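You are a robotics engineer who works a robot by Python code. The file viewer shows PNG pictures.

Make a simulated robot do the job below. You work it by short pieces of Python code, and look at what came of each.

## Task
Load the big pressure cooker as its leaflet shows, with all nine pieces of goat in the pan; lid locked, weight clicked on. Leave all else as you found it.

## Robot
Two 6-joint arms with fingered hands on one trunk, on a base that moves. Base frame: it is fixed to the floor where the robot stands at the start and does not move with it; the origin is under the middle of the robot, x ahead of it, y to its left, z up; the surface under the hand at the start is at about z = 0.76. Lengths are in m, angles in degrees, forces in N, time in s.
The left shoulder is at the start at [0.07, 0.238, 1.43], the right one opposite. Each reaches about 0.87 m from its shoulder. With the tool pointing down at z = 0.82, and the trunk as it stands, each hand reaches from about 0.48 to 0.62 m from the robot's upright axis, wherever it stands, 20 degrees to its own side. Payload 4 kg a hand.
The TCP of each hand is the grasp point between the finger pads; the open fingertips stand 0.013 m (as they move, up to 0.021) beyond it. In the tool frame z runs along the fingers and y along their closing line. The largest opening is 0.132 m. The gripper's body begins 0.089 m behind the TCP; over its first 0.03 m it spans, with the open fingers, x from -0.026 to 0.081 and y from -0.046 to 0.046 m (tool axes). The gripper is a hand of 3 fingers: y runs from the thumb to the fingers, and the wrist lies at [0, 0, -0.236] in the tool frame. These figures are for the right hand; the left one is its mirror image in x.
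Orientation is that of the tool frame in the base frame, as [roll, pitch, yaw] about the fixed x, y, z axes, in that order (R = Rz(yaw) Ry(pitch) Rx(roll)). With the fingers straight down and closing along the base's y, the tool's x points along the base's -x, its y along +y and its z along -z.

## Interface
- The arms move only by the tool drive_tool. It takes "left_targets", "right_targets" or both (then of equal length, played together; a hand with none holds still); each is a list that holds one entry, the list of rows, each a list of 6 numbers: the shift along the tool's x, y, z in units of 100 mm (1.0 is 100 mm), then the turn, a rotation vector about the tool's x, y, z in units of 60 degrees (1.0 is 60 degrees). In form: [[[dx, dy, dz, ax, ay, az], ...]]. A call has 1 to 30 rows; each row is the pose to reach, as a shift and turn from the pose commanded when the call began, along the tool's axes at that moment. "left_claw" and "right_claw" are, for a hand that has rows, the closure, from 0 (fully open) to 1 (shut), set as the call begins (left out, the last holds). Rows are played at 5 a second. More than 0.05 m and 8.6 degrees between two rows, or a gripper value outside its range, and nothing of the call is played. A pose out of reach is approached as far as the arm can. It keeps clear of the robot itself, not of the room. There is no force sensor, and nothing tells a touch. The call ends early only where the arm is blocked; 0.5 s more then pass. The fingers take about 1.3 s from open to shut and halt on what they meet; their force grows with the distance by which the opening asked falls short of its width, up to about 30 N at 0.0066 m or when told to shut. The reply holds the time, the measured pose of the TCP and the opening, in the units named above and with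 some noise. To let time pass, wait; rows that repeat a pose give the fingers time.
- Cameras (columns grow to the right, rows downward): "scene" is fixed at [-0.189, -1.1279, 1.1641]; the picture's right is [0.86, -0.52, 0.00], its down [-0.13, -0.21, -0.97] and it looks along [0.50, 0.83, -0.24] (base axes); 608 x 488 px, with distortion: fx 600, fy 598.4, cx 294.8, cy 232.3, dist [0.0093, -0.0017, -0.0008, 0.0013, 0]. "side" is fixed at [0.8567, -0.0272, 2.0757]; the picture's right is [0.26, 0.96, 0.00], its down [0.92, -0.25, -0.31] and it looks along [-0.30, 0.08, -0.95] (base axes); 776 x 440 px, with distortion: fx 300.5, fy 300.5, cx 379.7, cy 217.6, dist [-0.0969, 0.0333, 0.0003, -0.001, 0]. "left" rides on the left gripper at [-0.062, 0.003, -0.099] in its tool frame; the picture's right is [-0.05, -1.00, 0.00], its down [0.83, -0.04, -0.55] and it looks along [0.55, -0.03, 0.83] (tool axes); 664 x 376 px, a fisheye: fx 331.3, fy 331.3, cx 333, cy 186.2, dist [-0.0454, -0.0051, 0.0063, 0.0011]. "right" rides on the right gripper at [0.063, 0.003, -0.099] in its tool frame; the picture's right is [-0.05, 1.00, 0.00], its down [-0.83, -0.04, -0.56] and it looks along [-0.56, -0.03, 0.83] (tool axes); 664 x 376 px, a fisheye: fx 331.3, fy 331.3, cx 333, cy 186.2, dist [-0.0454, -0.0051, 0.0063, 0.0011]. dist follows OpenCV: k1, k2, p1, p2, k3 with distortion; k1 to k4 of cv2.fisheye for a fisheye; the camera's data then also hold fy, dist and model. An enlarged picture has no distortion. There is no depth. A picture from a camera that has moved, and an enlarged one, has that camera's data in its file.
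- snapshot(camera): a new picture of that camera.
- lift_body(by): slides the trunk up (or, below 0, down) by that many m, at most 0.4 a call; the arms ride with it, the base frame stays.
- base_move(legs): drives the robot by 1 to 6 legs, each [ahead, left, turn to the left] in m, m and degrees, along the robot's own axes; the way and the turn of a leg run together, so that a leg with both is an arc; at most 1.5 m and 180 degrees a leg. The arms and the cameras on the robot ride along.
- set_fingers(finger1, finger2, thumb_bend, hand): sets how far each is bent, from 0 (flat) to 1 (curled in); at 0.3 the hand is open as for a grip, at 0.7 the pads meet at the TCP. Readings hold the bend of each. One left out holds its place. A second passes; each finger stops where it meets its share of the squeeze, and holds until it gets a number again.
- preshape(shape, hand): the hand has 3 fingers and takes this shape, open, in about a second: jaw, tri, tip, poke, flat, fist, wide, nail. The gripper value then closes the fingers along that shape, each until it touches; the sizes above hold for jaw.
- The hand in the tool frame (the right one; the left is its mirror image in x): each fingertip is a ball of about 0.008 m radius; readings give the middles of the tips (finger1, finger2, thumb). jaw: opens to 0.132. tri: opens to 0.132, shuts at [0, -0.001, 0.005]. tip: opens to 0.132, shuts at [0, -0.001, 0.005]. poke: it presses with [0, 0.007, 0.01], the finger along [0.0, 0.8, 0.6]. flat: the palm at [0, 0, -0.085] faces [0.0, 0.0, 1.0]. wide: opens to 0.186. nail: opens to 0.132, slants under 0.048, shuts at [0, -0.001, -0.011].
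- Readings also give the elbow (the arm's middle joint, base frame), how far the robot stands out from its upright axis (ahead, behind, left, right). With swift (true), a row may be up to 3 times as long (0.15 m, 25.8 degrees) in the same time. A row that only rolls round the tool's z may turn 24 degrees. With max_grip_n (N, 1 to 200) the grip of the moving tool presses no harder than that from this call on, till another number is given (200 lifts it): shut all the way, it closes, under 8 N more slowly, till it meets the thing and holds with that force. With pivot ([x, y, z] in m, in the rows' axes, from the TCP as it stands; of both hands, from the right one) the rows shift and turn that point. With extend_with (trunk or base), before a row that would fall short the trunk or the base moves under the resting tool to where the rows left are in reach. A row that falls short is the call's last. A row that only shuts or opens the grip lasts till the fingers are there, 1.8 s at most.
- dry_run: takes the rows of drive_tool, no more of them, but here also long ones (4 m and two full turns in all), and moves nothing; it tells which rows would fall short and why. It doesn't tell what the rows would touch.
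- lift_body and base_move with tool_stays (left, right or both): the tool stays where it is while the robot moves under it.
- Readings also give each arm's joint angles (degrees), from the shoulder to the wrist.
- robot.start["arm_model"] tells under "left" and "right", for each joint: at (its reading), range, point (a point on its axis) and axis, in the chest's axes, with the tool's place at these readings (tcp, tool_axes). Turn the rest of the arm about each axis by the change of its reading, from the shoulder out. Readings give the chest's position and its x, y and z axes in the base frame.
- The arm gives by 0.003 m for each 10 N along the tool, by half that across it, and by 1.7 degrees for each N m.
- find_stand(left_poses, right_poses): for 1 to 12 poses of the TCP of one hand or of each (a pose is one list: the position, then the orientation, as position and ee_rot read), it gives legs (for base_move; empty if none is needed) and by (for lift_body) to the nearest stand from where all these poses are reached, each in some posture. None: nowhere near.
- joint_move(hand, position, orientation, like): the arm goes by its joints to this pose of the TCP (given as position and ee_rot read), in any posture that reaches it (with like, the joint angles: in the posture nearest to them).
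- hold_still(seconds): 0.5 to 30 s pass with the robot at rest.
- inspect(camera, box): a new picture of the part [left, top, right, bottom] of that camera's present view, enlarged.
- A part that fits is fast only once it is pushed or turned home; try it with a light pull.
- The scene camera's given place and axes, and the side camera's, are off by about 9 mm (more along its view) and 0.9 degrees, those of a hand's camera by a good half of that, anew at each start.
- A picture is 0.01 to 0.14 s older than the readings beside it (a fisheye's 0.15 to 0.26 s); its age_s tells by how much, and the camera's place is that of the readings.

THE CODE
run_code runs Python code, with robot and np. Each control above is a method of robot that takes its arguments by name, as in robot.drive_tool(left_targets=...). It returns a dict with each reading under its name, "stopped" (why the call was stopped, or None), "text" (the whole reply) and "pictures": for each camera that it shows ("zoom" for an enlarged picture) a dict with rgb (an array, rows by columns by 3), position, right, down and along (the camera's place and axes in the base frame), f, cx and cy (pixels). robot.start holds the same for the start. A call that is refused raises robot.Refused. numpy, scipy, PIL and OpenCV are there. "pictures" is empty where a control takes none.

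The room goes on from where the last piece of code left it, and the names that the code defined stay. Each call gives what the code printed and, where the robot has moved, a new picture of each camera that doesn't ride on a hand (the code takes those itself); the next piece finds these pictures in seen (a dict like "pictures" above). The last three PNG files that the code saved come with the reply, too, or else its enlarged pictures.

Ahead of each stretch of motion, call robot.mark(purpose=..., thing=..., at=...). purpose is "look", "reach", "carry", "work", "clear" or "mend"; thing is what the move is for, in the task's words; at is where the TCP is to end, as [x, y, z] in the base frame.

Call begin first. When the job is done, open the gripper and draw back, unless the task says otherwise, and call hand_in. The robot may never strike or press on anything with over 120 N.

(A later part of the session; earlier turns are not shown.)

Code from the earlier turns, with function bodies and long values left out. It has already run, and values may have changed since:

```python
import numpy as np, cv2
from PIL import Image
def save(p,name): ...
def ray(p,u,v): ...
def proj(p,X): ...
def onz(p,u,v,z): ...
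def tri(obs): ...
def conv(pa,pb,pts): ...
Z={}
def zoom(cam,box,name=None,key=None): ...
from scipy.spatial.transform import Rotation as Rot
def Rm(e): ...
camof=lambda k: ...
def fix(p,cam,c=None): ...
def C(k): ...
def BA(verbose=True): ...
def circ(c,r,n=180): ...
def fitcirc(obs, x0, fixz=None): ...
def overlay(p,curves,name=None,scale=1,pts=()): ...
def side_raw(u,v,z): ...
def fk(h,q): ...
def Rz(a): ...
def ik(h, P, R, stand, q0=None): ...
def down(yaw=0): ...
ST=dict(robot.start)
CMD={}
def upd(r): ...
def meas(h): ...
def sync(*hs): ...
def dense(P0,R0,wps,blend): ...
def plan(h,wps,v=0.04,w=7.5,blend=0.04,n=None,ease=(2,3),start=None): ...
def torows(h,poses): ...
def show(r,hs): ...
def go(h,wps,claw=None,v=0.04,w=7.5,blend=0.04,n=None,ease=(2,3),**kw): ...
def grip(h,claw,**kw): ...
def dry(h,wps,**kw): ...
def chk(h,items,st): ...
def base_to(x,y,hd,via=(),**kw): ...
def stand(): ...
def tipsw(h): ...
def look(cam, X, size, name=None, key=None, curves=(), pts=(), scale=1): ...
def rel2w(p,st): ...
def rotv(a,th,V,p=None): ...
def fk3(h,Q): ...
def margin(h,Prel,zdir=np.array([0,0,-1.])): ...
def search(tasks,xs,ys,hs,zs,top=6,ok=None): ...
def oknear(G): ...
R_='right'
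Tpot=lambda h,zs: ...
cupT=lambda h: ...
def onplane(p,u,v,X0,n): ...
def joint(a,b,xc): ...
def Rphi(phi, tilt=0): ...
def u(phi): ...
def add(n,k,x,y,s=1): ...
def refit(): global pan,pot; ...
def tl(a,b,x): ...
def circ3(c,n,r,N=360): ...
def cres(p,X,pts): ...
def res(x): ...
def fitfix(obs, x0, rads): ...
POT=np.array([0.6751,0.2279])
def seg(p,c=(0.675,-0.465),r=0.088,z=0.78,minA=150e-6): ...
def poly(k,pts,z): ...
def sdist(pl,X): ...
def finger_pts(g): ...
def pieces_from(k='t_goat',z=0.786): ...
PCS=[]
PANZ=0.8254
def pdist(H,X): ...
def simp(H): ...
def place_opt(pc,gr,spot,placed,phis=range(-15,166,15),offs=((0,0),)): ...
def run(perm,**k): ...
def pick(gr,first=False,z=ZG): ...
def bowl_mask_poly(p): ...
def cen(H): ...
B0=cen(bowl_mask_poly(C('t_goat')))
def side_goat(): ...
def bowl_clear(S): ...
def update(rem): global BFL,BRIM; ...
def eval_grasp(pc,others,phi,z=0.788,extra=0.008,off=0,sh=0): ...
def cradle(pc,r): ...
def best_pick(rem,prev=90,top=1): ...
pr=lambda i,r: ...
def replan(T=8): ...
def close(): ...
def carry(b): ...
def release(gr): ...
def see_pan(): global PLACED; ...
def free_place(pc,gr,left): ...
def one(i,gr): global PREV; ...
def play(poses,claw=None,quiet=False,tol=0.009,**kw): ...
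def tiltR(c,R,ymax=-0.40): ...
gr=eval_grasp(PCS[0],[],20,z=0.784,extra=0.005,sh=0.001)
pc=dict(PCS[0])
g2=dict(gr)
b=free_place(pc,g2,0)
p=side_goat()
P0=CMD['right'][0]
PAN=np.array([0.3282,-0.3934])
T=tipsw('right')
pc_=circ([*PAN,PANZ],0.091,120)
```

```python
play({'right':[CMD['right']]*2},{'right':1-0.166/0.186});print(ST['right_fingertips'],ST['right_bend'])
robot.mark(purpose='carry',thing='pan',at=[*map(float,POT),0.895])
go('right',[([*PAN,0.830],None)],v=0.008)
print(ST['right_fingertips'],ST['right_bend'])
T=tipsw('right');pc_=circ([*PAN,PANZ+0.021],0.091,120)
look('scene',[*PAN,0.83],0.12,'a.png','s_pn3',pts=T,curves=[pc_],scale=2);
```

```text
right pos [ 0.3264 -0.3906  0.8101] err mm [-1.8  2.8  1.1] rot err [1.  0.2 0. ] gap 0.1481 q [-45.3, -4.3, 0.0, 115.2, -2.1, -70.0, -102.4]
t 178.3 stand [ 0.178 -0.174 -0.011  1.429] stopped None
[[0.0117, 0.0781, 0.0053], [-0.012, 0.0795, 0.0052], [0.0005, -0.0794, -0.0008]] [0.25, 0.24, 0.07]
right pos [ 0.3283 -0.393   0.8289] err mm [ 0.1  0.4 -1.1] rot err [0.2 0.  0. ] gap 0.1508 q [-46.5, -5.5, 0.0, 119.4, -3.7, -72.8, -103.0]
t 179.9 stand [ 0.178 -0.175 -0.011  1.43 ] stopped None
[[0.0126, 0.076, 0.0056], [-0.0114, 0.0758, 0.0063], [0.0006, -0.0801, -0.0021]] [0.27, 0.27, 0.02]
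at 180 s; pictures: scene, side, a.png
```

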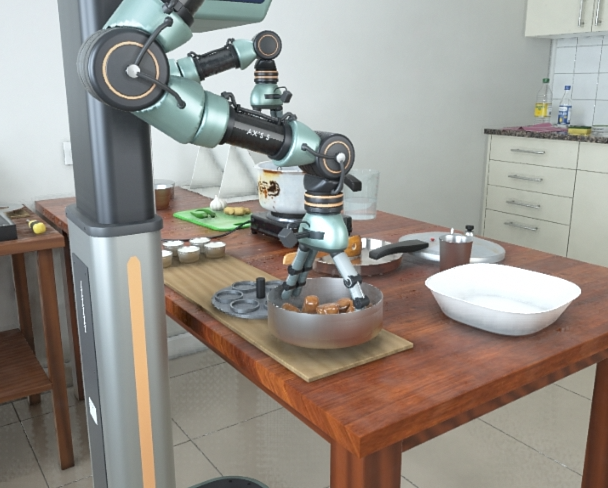

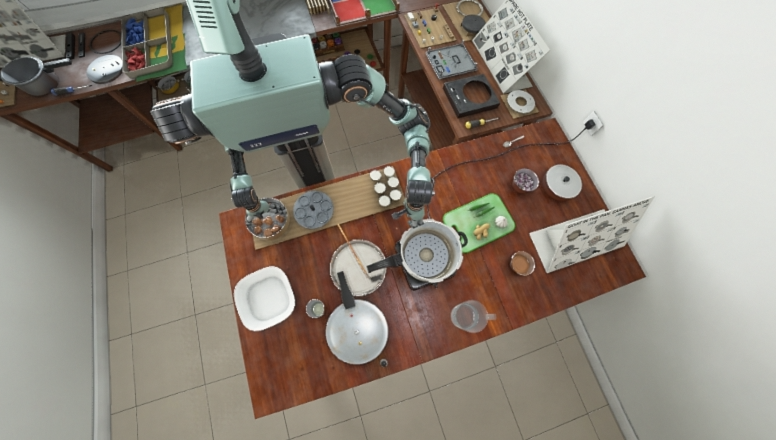

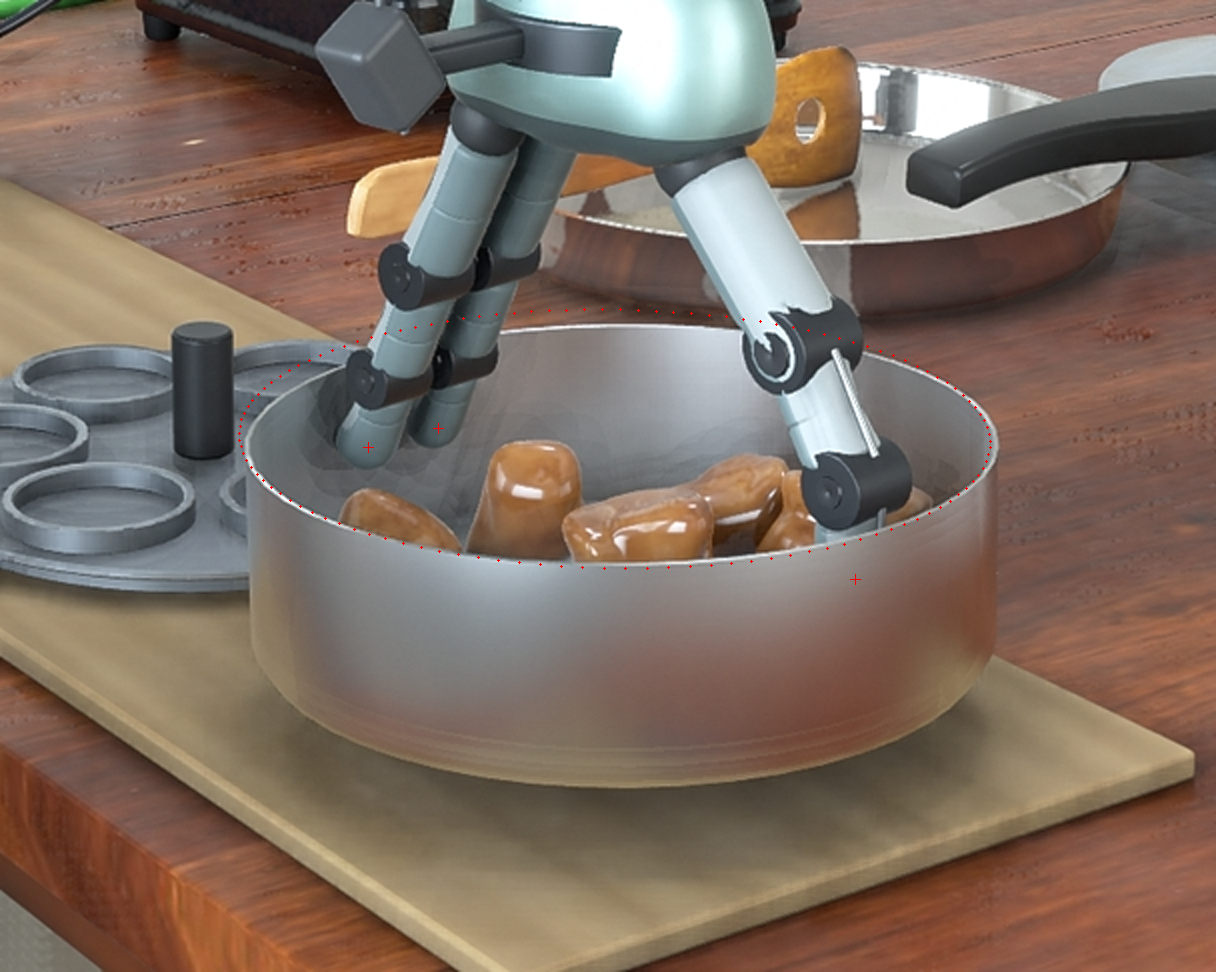

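```python
a=Z['s_pn3']['rgb'].astype(float)
look('scene',[*PAN,0.83],0.12,None,'s_pn4');b=Z['s_pn4']['rgb'].astype(float)
print('shift px',cv2.phaseCorrelate(a[270:410,130:500].mean(2),b[270:410,130:500].mean(2)))
G,M=search(Tpot(R_,[.895,1.02])+[(R_,[.324,-.194,.8]),(R_,[.324,-.194,.87]),(R_,[.50,0.0,1.0])],np.arange(0.06,0.2,0.02),np.arange(0.1,0.34,0.02),np.arange(0,45,5),[1.43],ok=oknear,top=12)
```

```text
shift px ((1.0610341927793456, 0.1886265115001322), 0.9787508736665502)
[ 0.06  0.12 25.    1.43] -1.4
[0.06 0.32 5.   1.43] -1.9
[ 0.06  0.16 20.    1.43] -1.9
[ 0.06  0.1  25.    1.43] -2.2
[ 0.06  0.26 10.    1.43] -2.8
[0.08 0.32 5.   1.43] -2.9
[ 0.16  0.24 20.    1.43] -3.0
[ 0.14  0.28 10.    1.43] -3.1
[ 0.14  0.2  25.    1.43] -3.1
[ 0.1   0.18 20.    1.43] -3.2
[ 0.12  0.12 35.    1.43] -3.2
[ 0.06  0.26 30.    1.43] -3.2
at 182 s; pictures: 405_zoom.png
```

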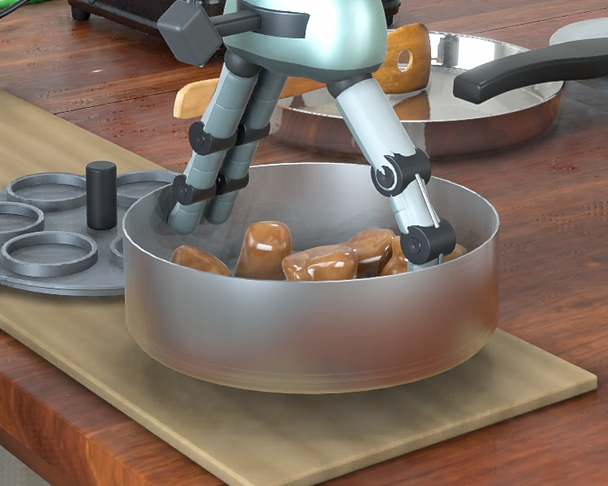

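```python
G,M=search(Tpot(R_,[.895,1.015])+[(R_,[.324,-.194,.8]),(R_,[.324,-.194,.87]),(R_,[.52,0.02,0.99])],np.arange(0.06,0.2,0.02),np.arange(0.06,0.34,0.02),np.arange(0,45,5),[1.46,1.485],ok=oknear,top=14)
```

```text
[ 0.06   0.28  15.     1.485] 5.6
[ 0.06   0.24  20.     1.485] 5.4
[ 0.06   0.22  20.     1.485] 4.8
[ 0.08   0.28  15.     1.485] 4.7
[ 0.06   0.16  25.     1.485] 4.4
[ 0.06   0.26  20.     1.485] 4.1
[ 0.06   0.12  30.     1.485] 4.1
[ 0.08   0.06  35.     1.485] 3.7
[ 0.1    0.28  15.     1.485] 3.7
[ 0.06   0.18  25.     1.485] 3.7
[ 0.08   0.22  20.     1.485] 3.7
[ 0.06   0.26  15.     1.485] 3.4
[ 0.06   0.08  35.     1.485] 3.4
[ 0.06  0.26 15.    1.46] 3.2
at 182 s; pictures: none, as the robot has not moved
```

```python
def lift(by,**kw):
    r=upd(robot.lift_body(by=float(by),**kw));sync();show(r,['left','right']);return r
lift(0.055)
r=base_to(0.07,0.235,20)
print(ST['right_fingertips'],ST['right_bend'])
P,R=meas('right')
look('scene',P,0.13,'a.png','s_pn5',pts=tipsw('right'),curves=[circ([P[0],P[1],P[2]+0.016],0.091,120)],scale=1.5)
look('right',P+[0,0,-.02],0.2,'b.png','R_pn5',pts=tipsw('right'),curves=[circ([P[0],P[1],P[2]+0.016],0.091,120)],scale=1.5);
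```

```text
left pos [0.5527 0.1798 1.0744] err mm [0. 0. 0.] rot err [0. 0. 0.] gap 0.0095 q [-4.8, 38.7, 0.0, 120.3, 41.2, -108.5, 29.5]
right pos [ 0.3285 -0.3947  0.884 ] err mm [0. 0. 0.] rot err [0. 0. 0.] gap 0.1498 q [-46.5, -5.2, 0.0, 119.3, -3.5, -72.9, -102.8]
t 185.3 stand [ 0.179 -0.174 -0.011  1.484] stopped None
[[-0.03631674530324068, 0.4240245813064795, 20.01145915574983]]
left pos [0.296  0.7008 1.0743] err mm [0. 0. 0.] rot err [0. 0. 0.] gap 0.0095 q [-4.8, 38.8, 0.0, 120.4, 41.2, -108.5, 29.5]
right pos [0.2852 0.086  0.8848] err mm [0. 0. 0.] rot err [0. 0. 0.] gap 0.1485 q [-46.5, -5.5, 0.0, 119.5, -3.7, -72.9, -103.0]
t 188.7 stand [ 0.068  0.24  20.272  1.483] stopped None
[[0.0116, 0.0762, 0.0056], [-0.0114, 0.0758, 0.0063], [0.0, -0.081, -0.0021]] [0.27, 0.26, 0.03]
at 189 s; pictures: scene, side, a.png, b.png
```

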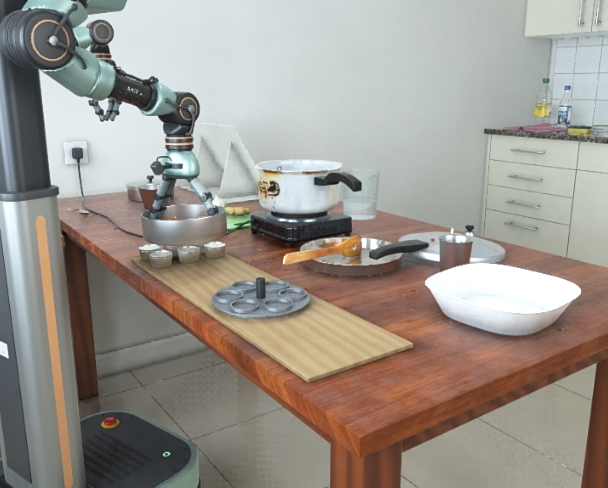

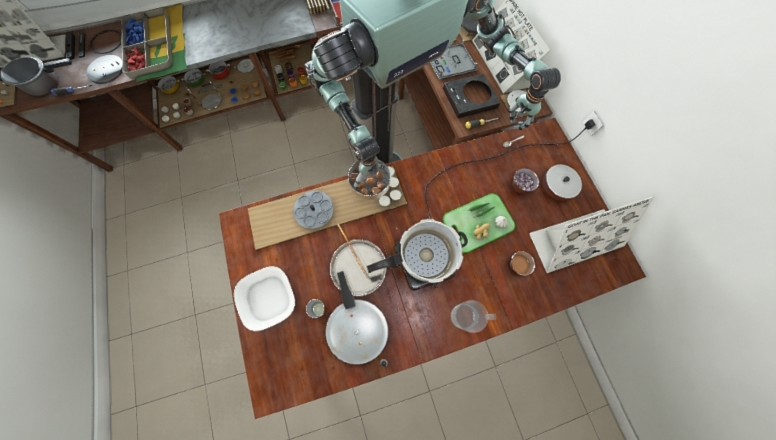

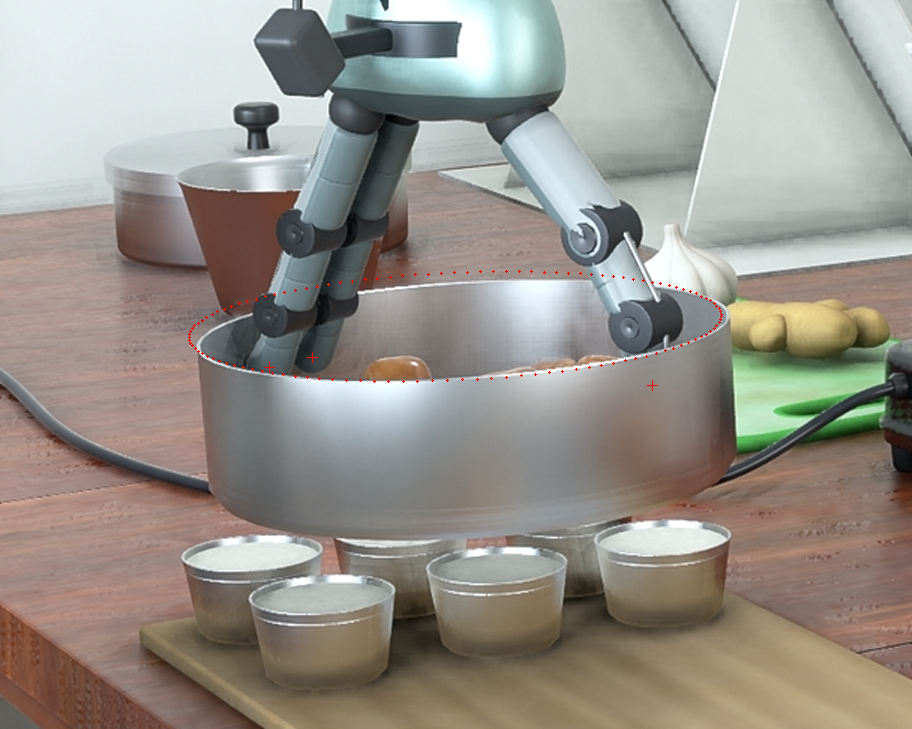

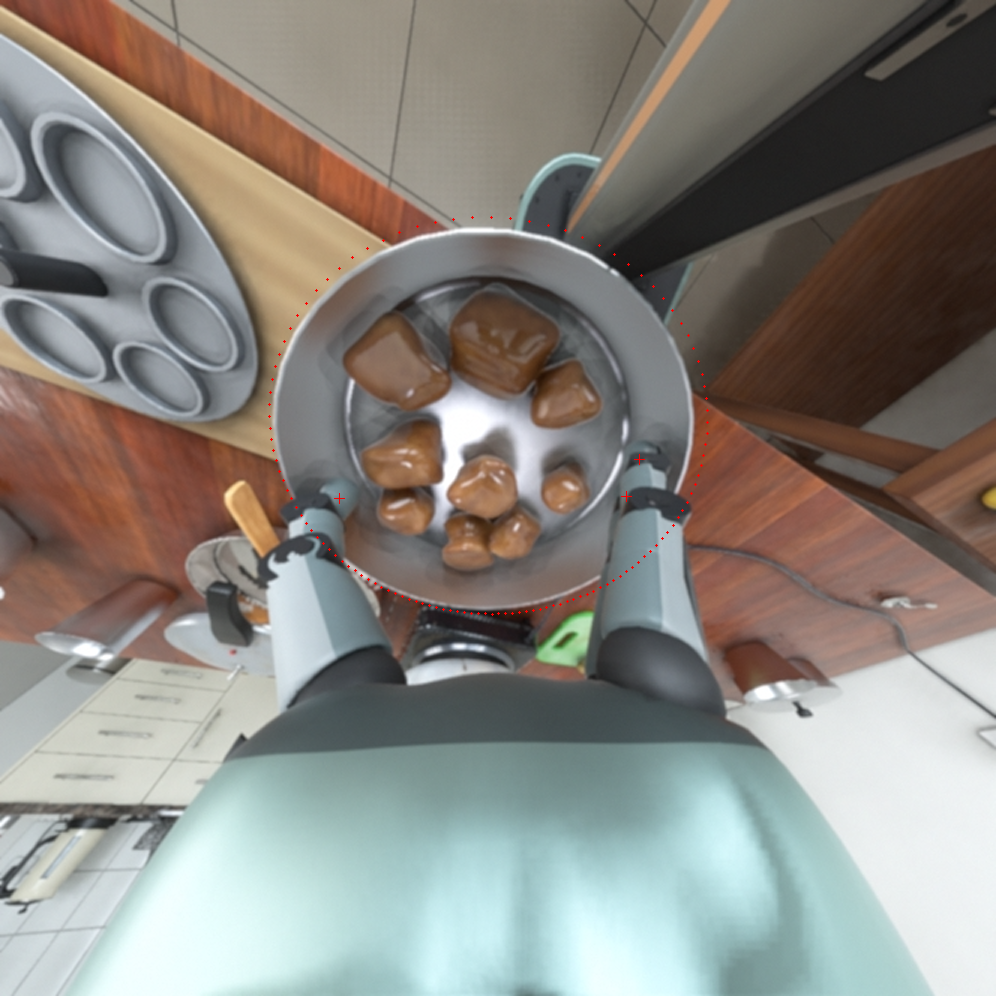

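```python
Rp=Rphi(120)@Rot.from_euler('x',-1.5,degrees=True).as_matrix()
tgt=POT+0.003*u(120)
go('right',[([0.44,0.14,1.018],Rp),([*tgt,1.018],None,0.012),([*tgt,1.005],None)],v=0.028,blend=0.04,ease=(3,4))
P,R=meas('right');print(ST['right_fingertips'])
cs=[circ([*POT,.9545],.11,120),circ([*POT,P[2]+0.014],.091,120),circ([*POT,P[2]-0.036],.091,120)]
look('scene',[*POT,0.98],0.14,'a.png','s_pn6',curves=cs,scale=1.5)
look('side',[*POT,0.97],0.15,'b.png','t_pn6',curves=cs,scale=1.5);
```

```text
right pos [0.6729 0.2288 1.0021] err mm [-0.7 -1.7 -2.9] rot err [ 0.3  0.1 -0.2] gap 0.1504 q [28.1, -1.5, 0.0, 71.9, 0.5, -100.1, -98.7]
t 195.9 stand [ 0.071  0.239 20.267  1.484] stopped None
[[0.0116, 0.0762, 0.0056], [-0.0114, 0.0758, 0.0063], [0.0005, -0.0817, -0.0035]]
at 197 s; pictures: scene, side, a.png, b.png
```

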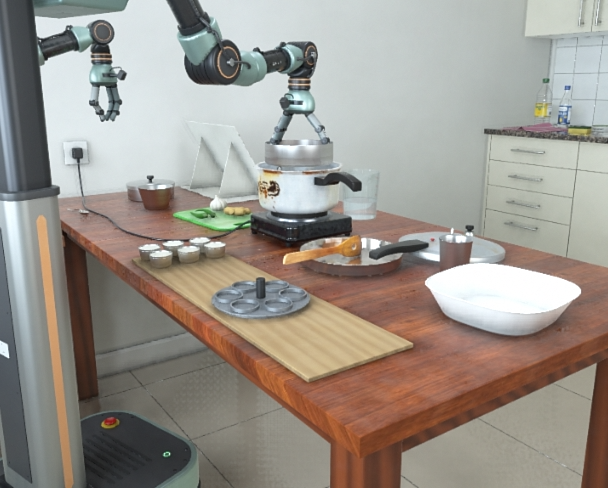

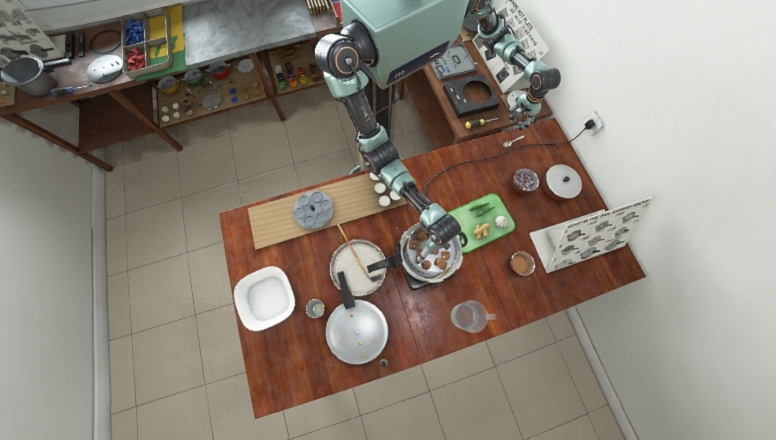

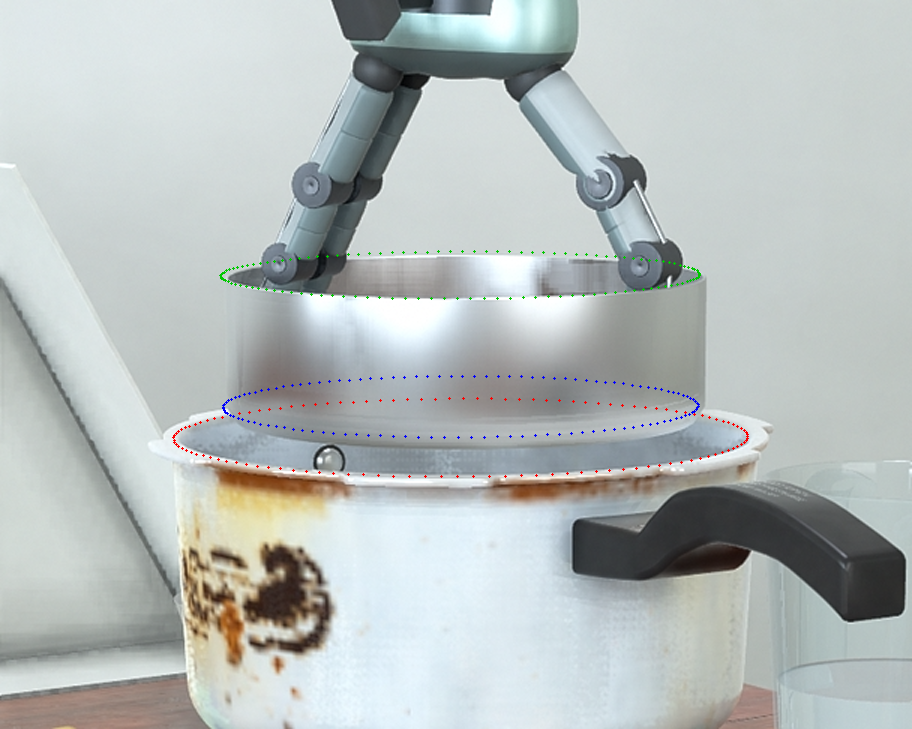

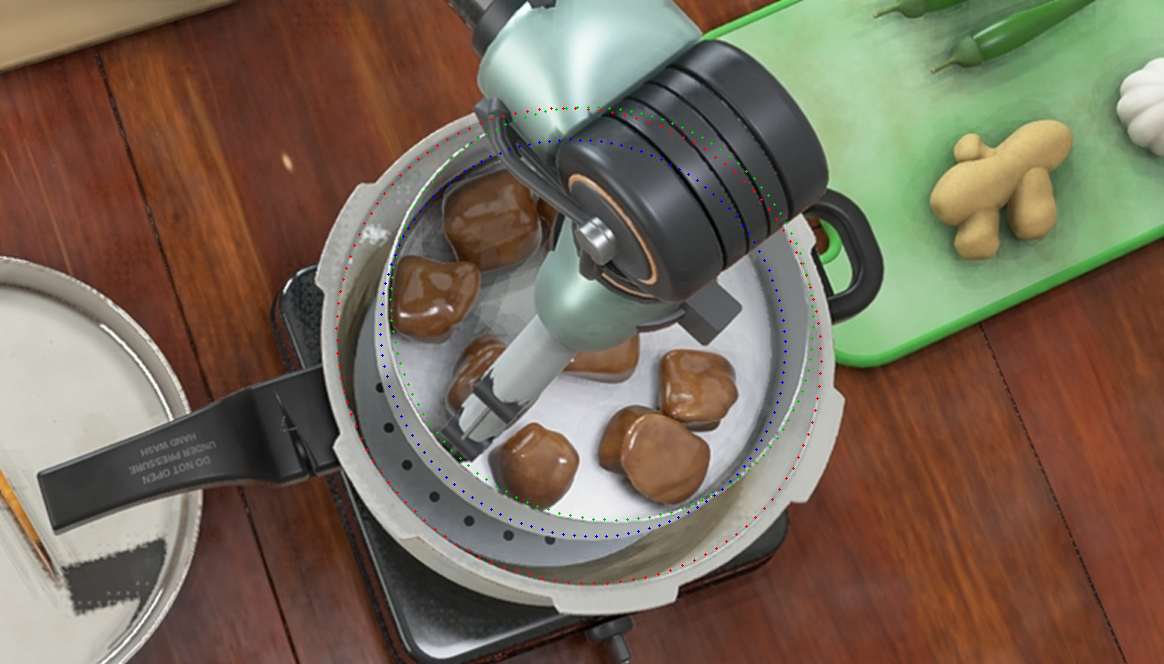

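```python
go('right',[([*(tgt+[-0.0005,0.002]),0.8975],None)],v=0.022,ease=(2,5))
robot.mark(purpose='clear',thing='pan',at=[*map(float,POT),1.0])
play({'right':[CMD['right']]*4},{'right':1-0.118/0.186});print(ST['right_fingertips'],ST['right_bend'])
cs=[circ([*POT,.9545],.11,120),circ([*POT,0.912],.091,120)]
look('right',[*POT,0.89],0.25,'a.png','R_pn7',curves=cs,scale=1.5,pts=tipsw('right'))
look('side',[*POT,0.92],0.15,'b.png','t_pn7',curves=cs,scale=1.5);
```

```text
right pos [0.6738 0.232  0.8996] err mm [ 0.7 -0.5  2.1] rot err [ 0.4  0.  -0.3] gap 0.1485 q [31.2, -1.4, 0.0, 47.8, 0.7, -79.0, -99.0]
t 200.7 stand [ 0.069  0.24  20.267  1.482] stopped None
right pos [0.6724 0.2305 0.8994] err mm [-0.7 -2.   1.9] rot err [ 0.2  0.  -0.2] gap 0.1169 q [31.0, -1.4, 0.0, 48.3, 0.6, -79.3, -98.9]
t 202.7 stand [ 0.068  0.24  20.267  1.484] stopped None
[[0.0115, 0.0657, 0.0054], [-0.0122, 0.0663, 0.005], [-0.0003, -0.0676, 0.0037]] [0.35, 0.34, 0.35]
at 203 s; pictures: scene, side, a.png, b.png
```

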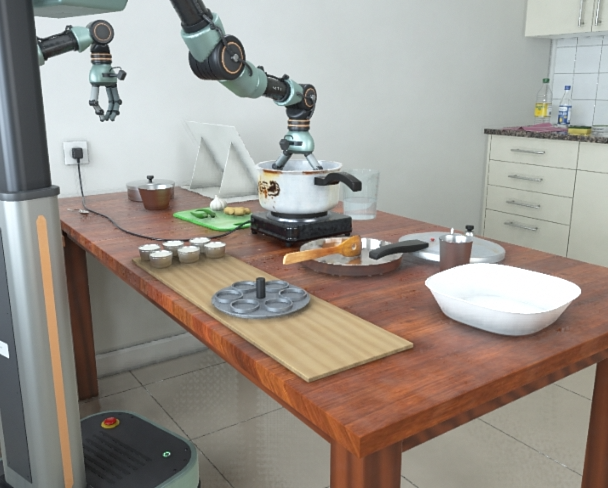

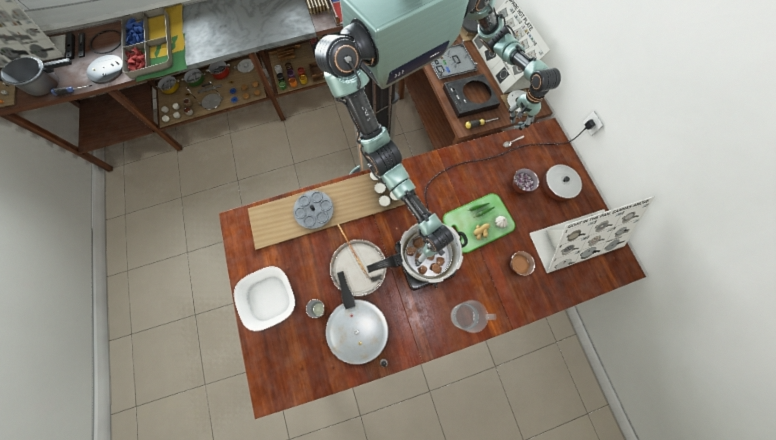

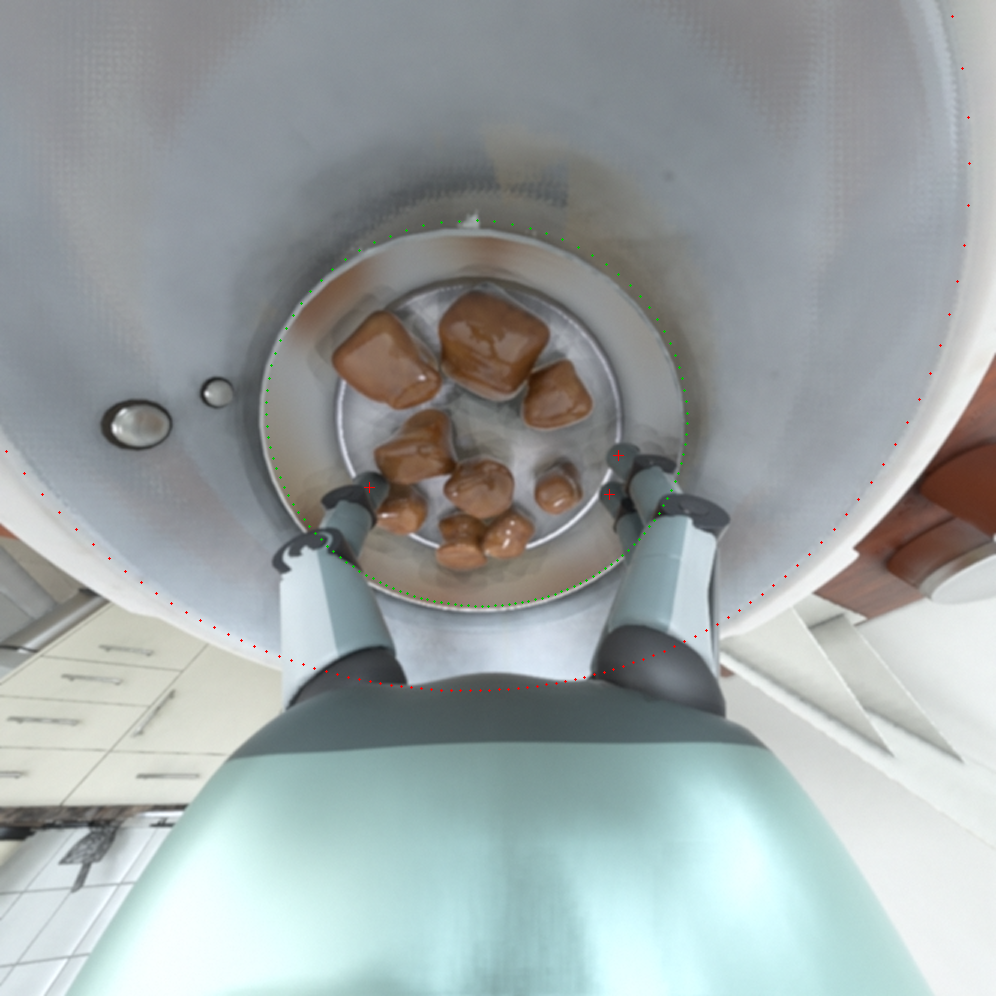

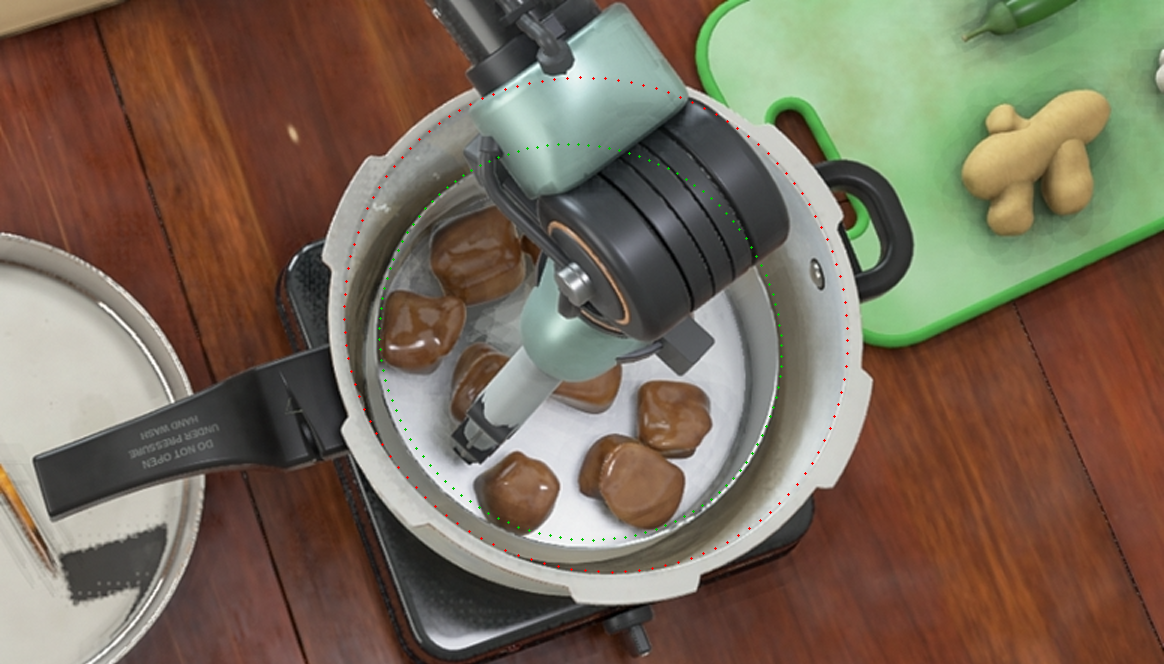

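```python
RK=np.array([0.3238,-0.1945])
def rect(p,c,z,half,n=900):
    # top view: picture right = -y ... up = +x
    g=(np.arange(n)-(n-1)/2)*2*half/n;U,V=np.meshgrid(g,g)
    X=np.stack([c[0]-V,c[1]-U,np.full_like(U,z)],-1);q=proj(p,X.reshape(-1,3)).reshape(n,n,2).astype(np.float32)
    return cv2.remap(p['rgb'],q[...,0],q[...,1],cv2.INTER_CUBIC)
def unrect(c,half,uv,n=900):
    uv=np.atleast_2d(np.array(uv,float));s=2*half/n;return np.stack([c[0]-(uv[:,1]-(n-1)/2)*s,c[1]-(uv[:,0]-(n-1)/2)*s],1)
p=look('side',[*RK,0.78],0.11,None,'t_rk');Image.fromarray(rect(p,RK,0.783,0.11)).save('a.png')
p=look('scene',[*RK,0.785],0.11,'b.png','s_rk',scale=2)
Image.fromarray(rect(C('t_p14'),POT,0.9545,0.27,1200)).save('c.png')
```

```text
at 203 s; pictures: a.png, b.png, c.png
```

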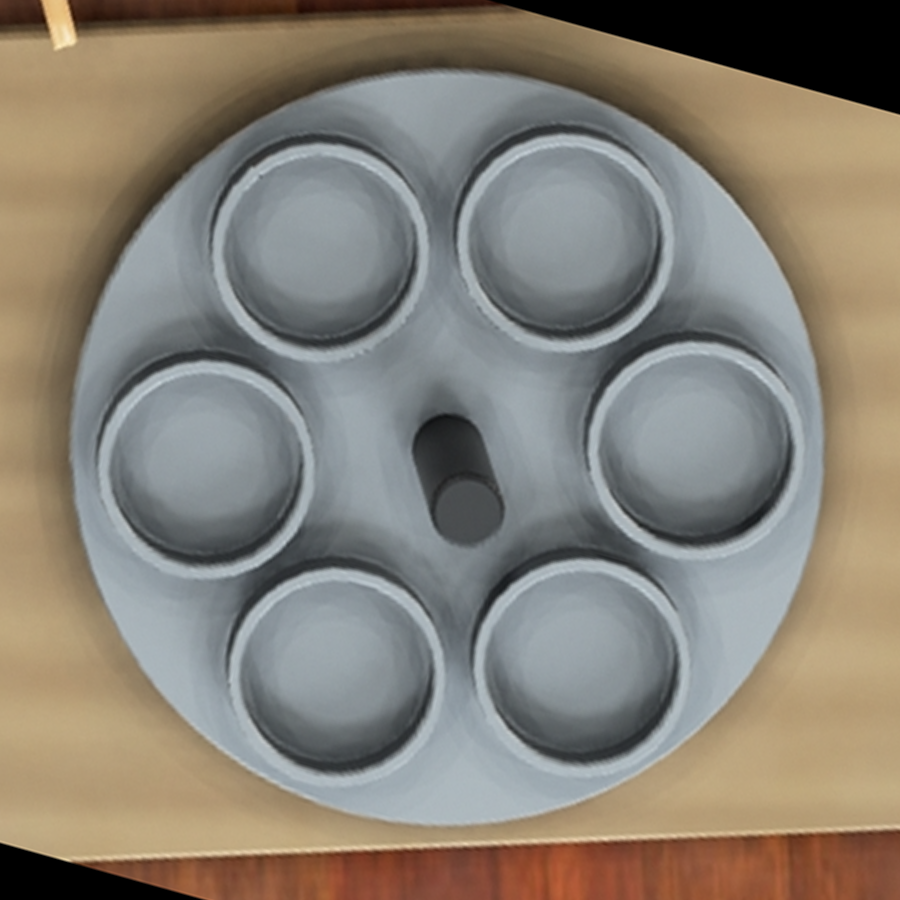

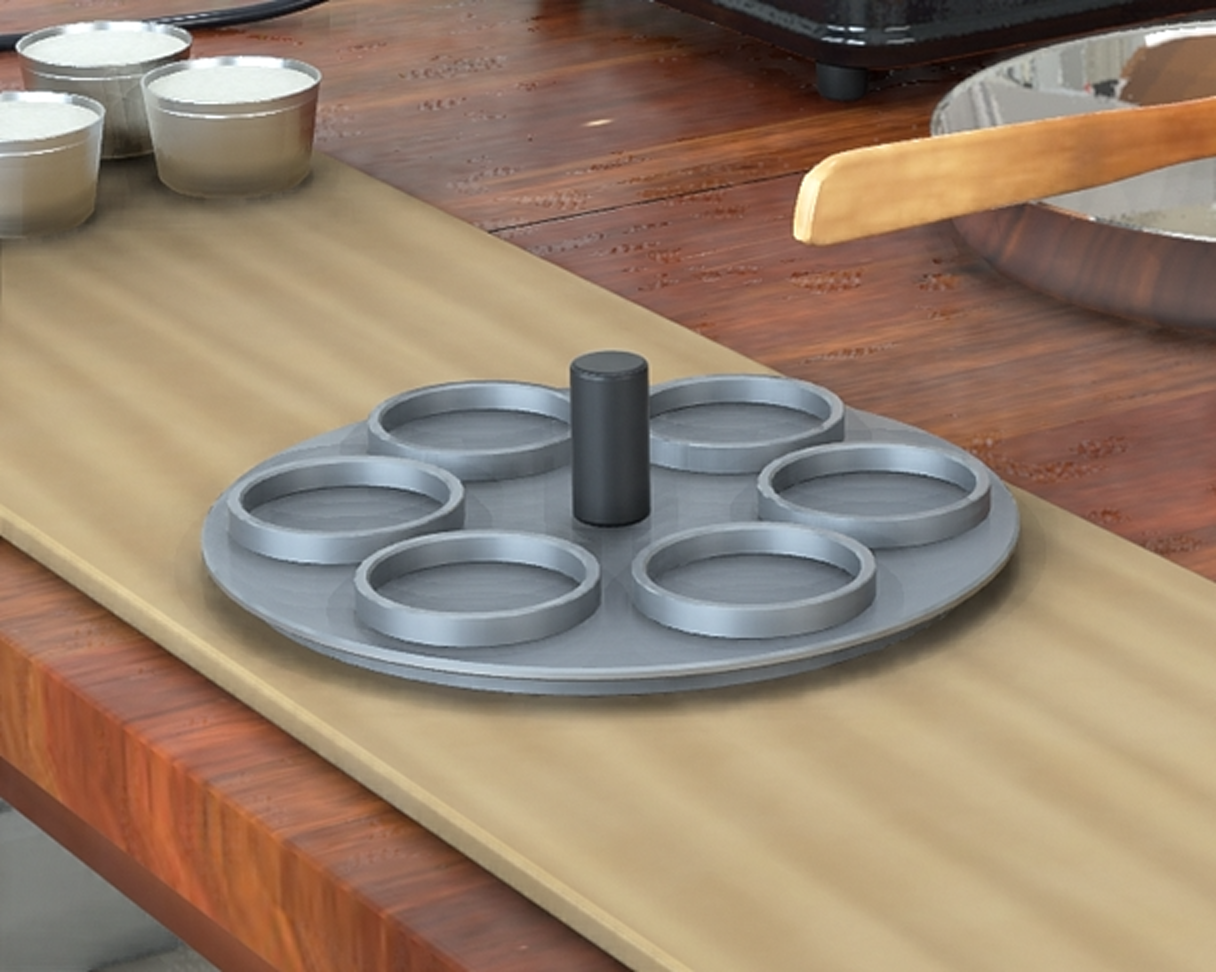

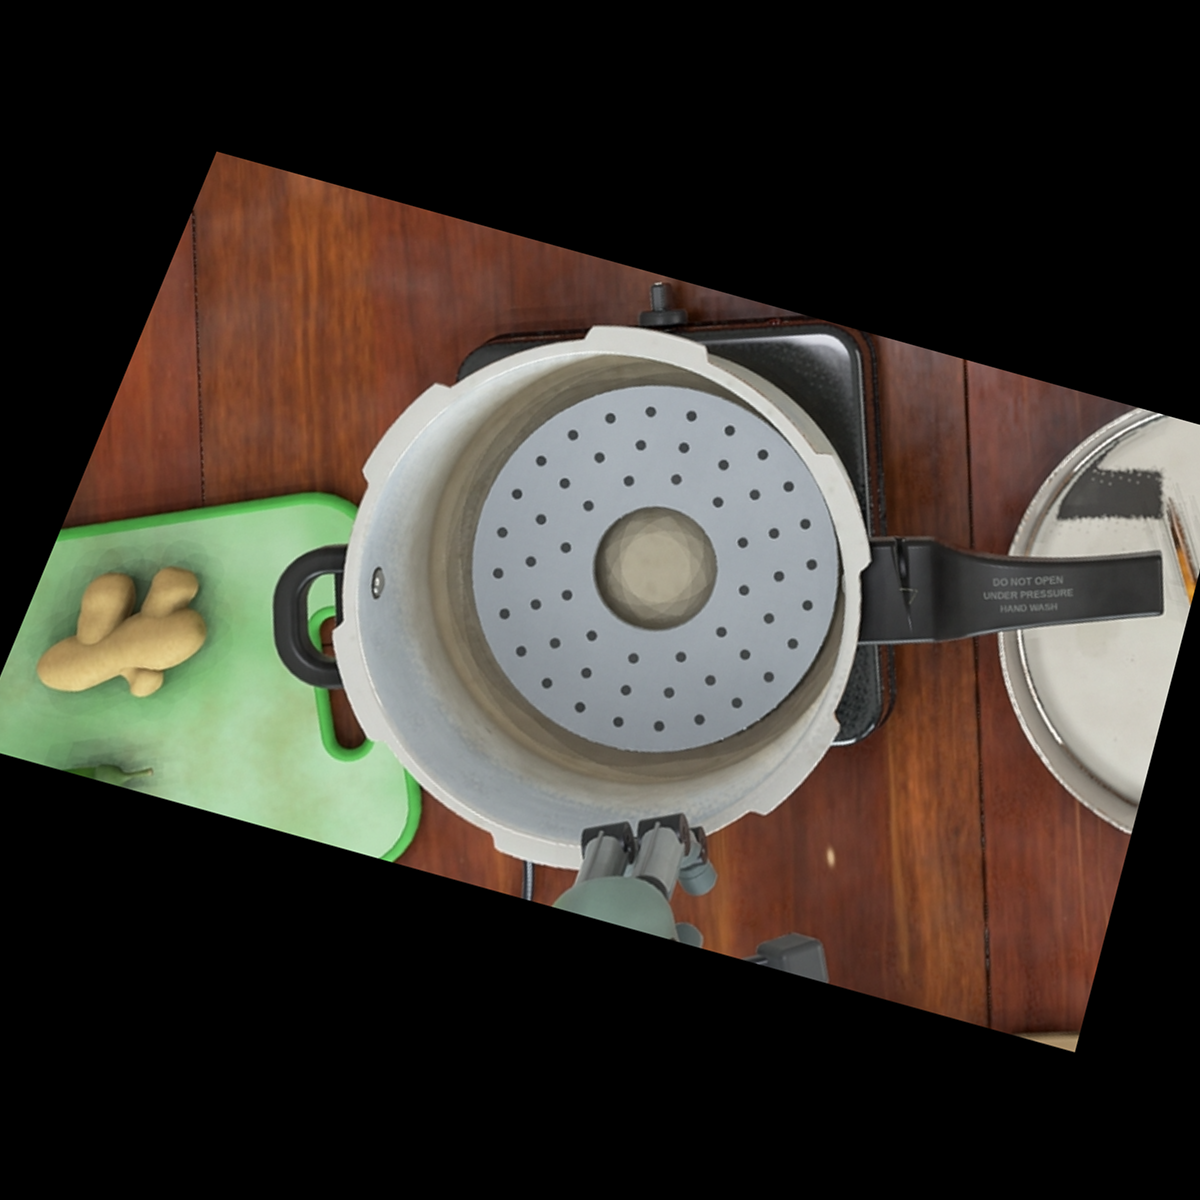

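```python
X=unrect(RK,0.11,[(467,511)])[0];uv=proj(C('t_rk'),[*X,0.783]);kt,e=tri([(C('t_rk'),*uv),(C('s_rk'),610/2,363/2)]);print(kt,e)
RK=kt[:2];sync('right')
robot.mark(purpose='clear',thing='pan',at=[*map(float,POT),0.99])
ps=plan('right',[([*POT,0.995],Rphi(120),0.025),([0.53,0.03,0.985],None),([*RK,0.88],None,0.03),([*RK,0.835],None)],blend=0.06)
play({'right':ps[:3]},None,quiet=True) if False else None
robot.mark(purpose='reach',thing='rack',at=[*map(float,RK),0.808])
play({'right':ps},{'right':1-0.036/0.186})
T=tipsw('right');print(ST['right_fingertips'])
kc=[circ(kt,0.008,24),circ([*RK,0.779],0.093,120)]
look('scene',[*RK,0.82],0.08,'a.png','s_rk2',pts=T,curves=kc,scale=1.5)
look('right',[*RK,0.79],0.11,'b.png','R_rk2',pts=T,curves=kc,scale=1.5)
p=look('side',[*POT,0.92],0.15,None,'t_p15');Image.fromarray(rect(p,POT,0.912,0.13)).save('c.png')
```

```text
[ 0.3231 -0.1946  0.8156] [0.0005242103390455427, 0.0005242103390455573]
right pos [ 0.3235 -0.1976  0.8351] err mm [ 0.4 -3.   0.1] rot err [-0.1  0.   0. ] gap 0.0351 q [-54.2, 49.1, 0.0, 91.3, 47.6, -36.8, -98.1]
t 207.2 stand [ 0.068  0.238 20.267  1.484] stopped None
[[0.0119, 0.0262, 0.0053], [-0.0123, 0.0263, 0.0055], [0.0001, -0.027, 0.0048]]
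at 207 s; pictures: scene, side, a.png, b.png, c.png
```

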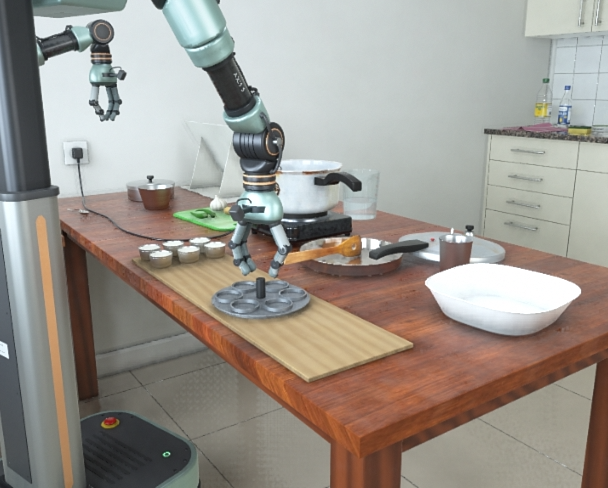

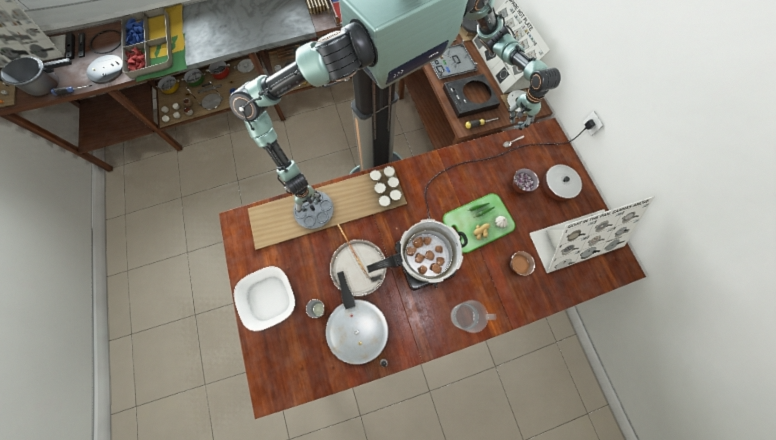

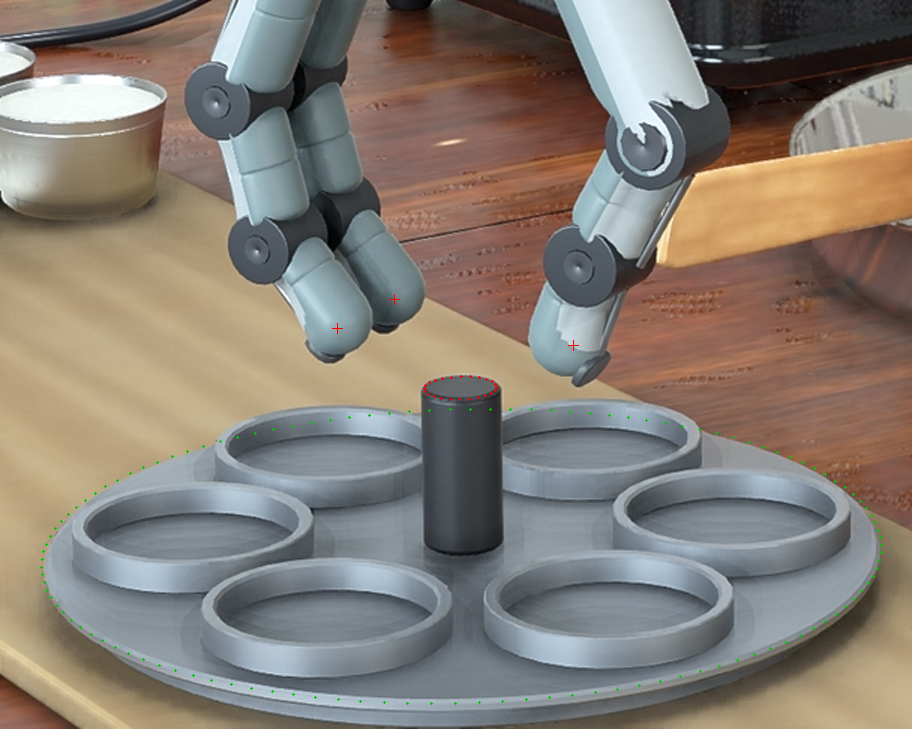

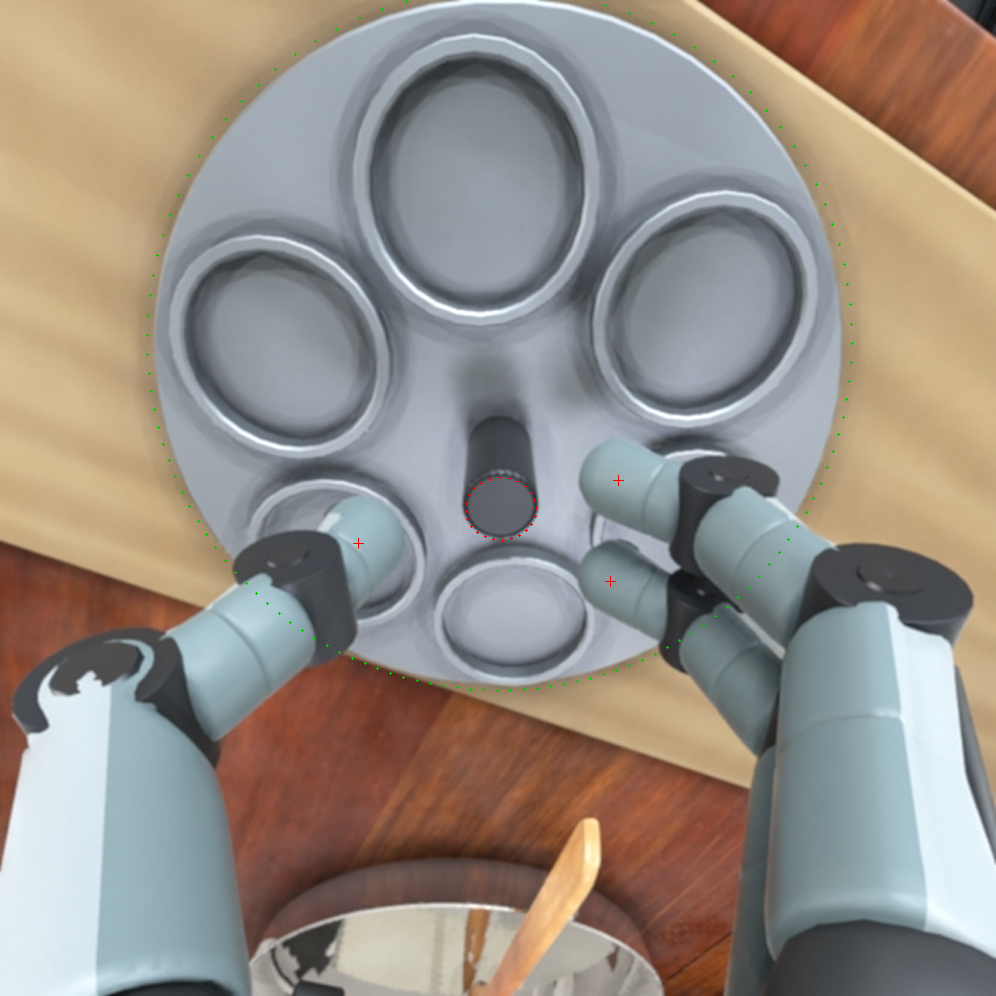

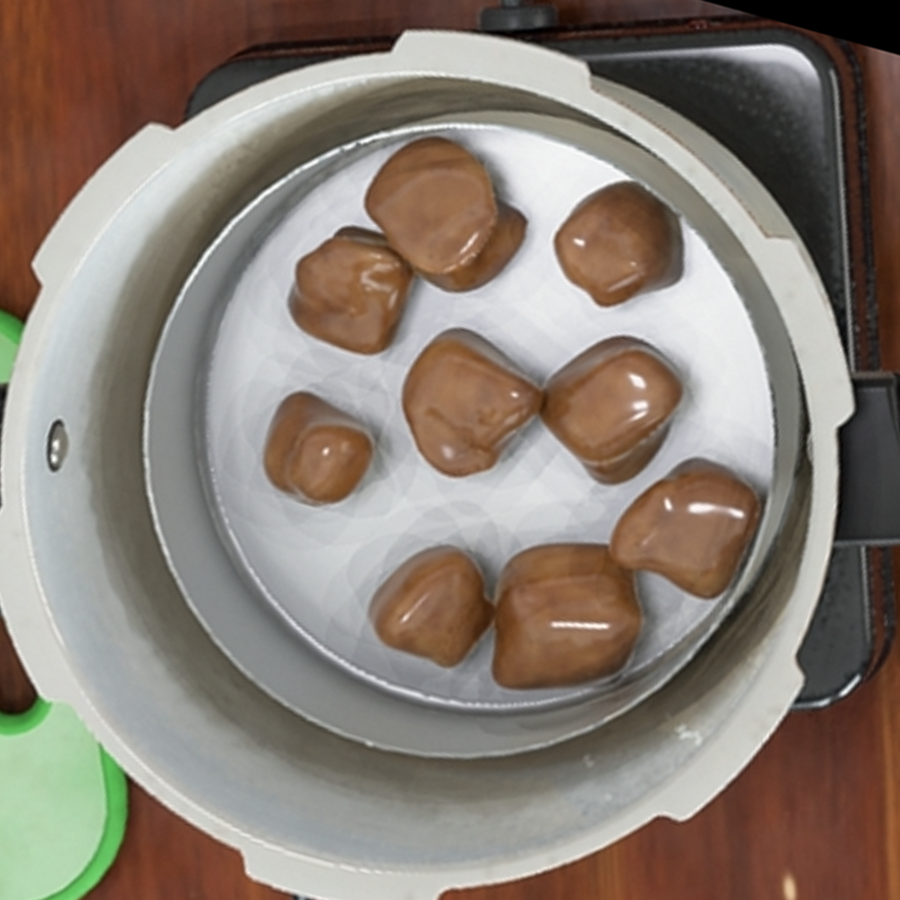

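```python
PANC=np.array([0.6777,0.2247]);sync('right')
g=RK-0.002*u(120)+[-0.0005,0]
go('right',[([*g,0.808],Rphi(120))],v=0.015)
grip('right',1.0,max_grip_n=25);print(ST['right_fingertips'])
robot.mark(purpose='carry',thing='rack',at=[*map(float,PANC),0.943])
go('right',[([*g,0.85],None)],v=0.018)
P,R=meas('right');print(ST['right_fingertips'])
c=P+R@[0,0.002,0];kc=[circ([c[0],c[1],P[2]-0.029],0.092,120),circ([c[0],c[1],P[2]-0.0385],0.087,120)]
look('scene',[*RK,0.83],0.11,'a.png','s_rk3',pts=tipsw('right'),curves=kc,scale=2)
look('right',[*RK,0.82],0.12,'b.png','R_rk3',pts=tipsw('right'),curves=kc[:1],scale=1.5);
```

```text
right pos [ 0.3236 -0.1944  0.8056] err mm [-0.   2.  -2.4] rot err [-0.3  0.1  0. ] gap 0.0351 q [-47.9, 42.5, 0.0, 84.7, 46.7, -38.5, -105.3]
t 208.9 stand [ 0.068  0.238 20.267  1.484] stopped None
right pos [ 0.3235 -0.1945  0.8052] err mm [-0.1  1.9 -2.8] rot err [-0.   0.2 -0.1] gap 0.0107 q [-47.8, 42.5, 0.0, 84.6, 46.7, -38.5, -105.4]
t 211.0 stand [ 0.068  0.238 20.267  1.484] stopped None
[[0.0118, 0.009, 0.0046], [-0.012, 0.0097, 0.0046], [-0.0003, -0.0143, 0.0033]]
right pos [ 0.3243 -0.1943  0.847 ] err mm [ 0.7  2.1 -3. ] rot err [-0.2  0.1  0.2] gap 0.01 q [-57.1, 52.3, 0.0, 95.0, 46.5, -36.3, -92.8]
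t 212.3 stand [ 0.068  0.237 20.267  1.484] stopped None
[[0.0118, 0.009, 0.0046], [-0.012, 0.0097, 0.0046], [-0.0004, -0.0129, 0.0031]]
at 212 s; pictures: scene, side, a.png, b.png
```

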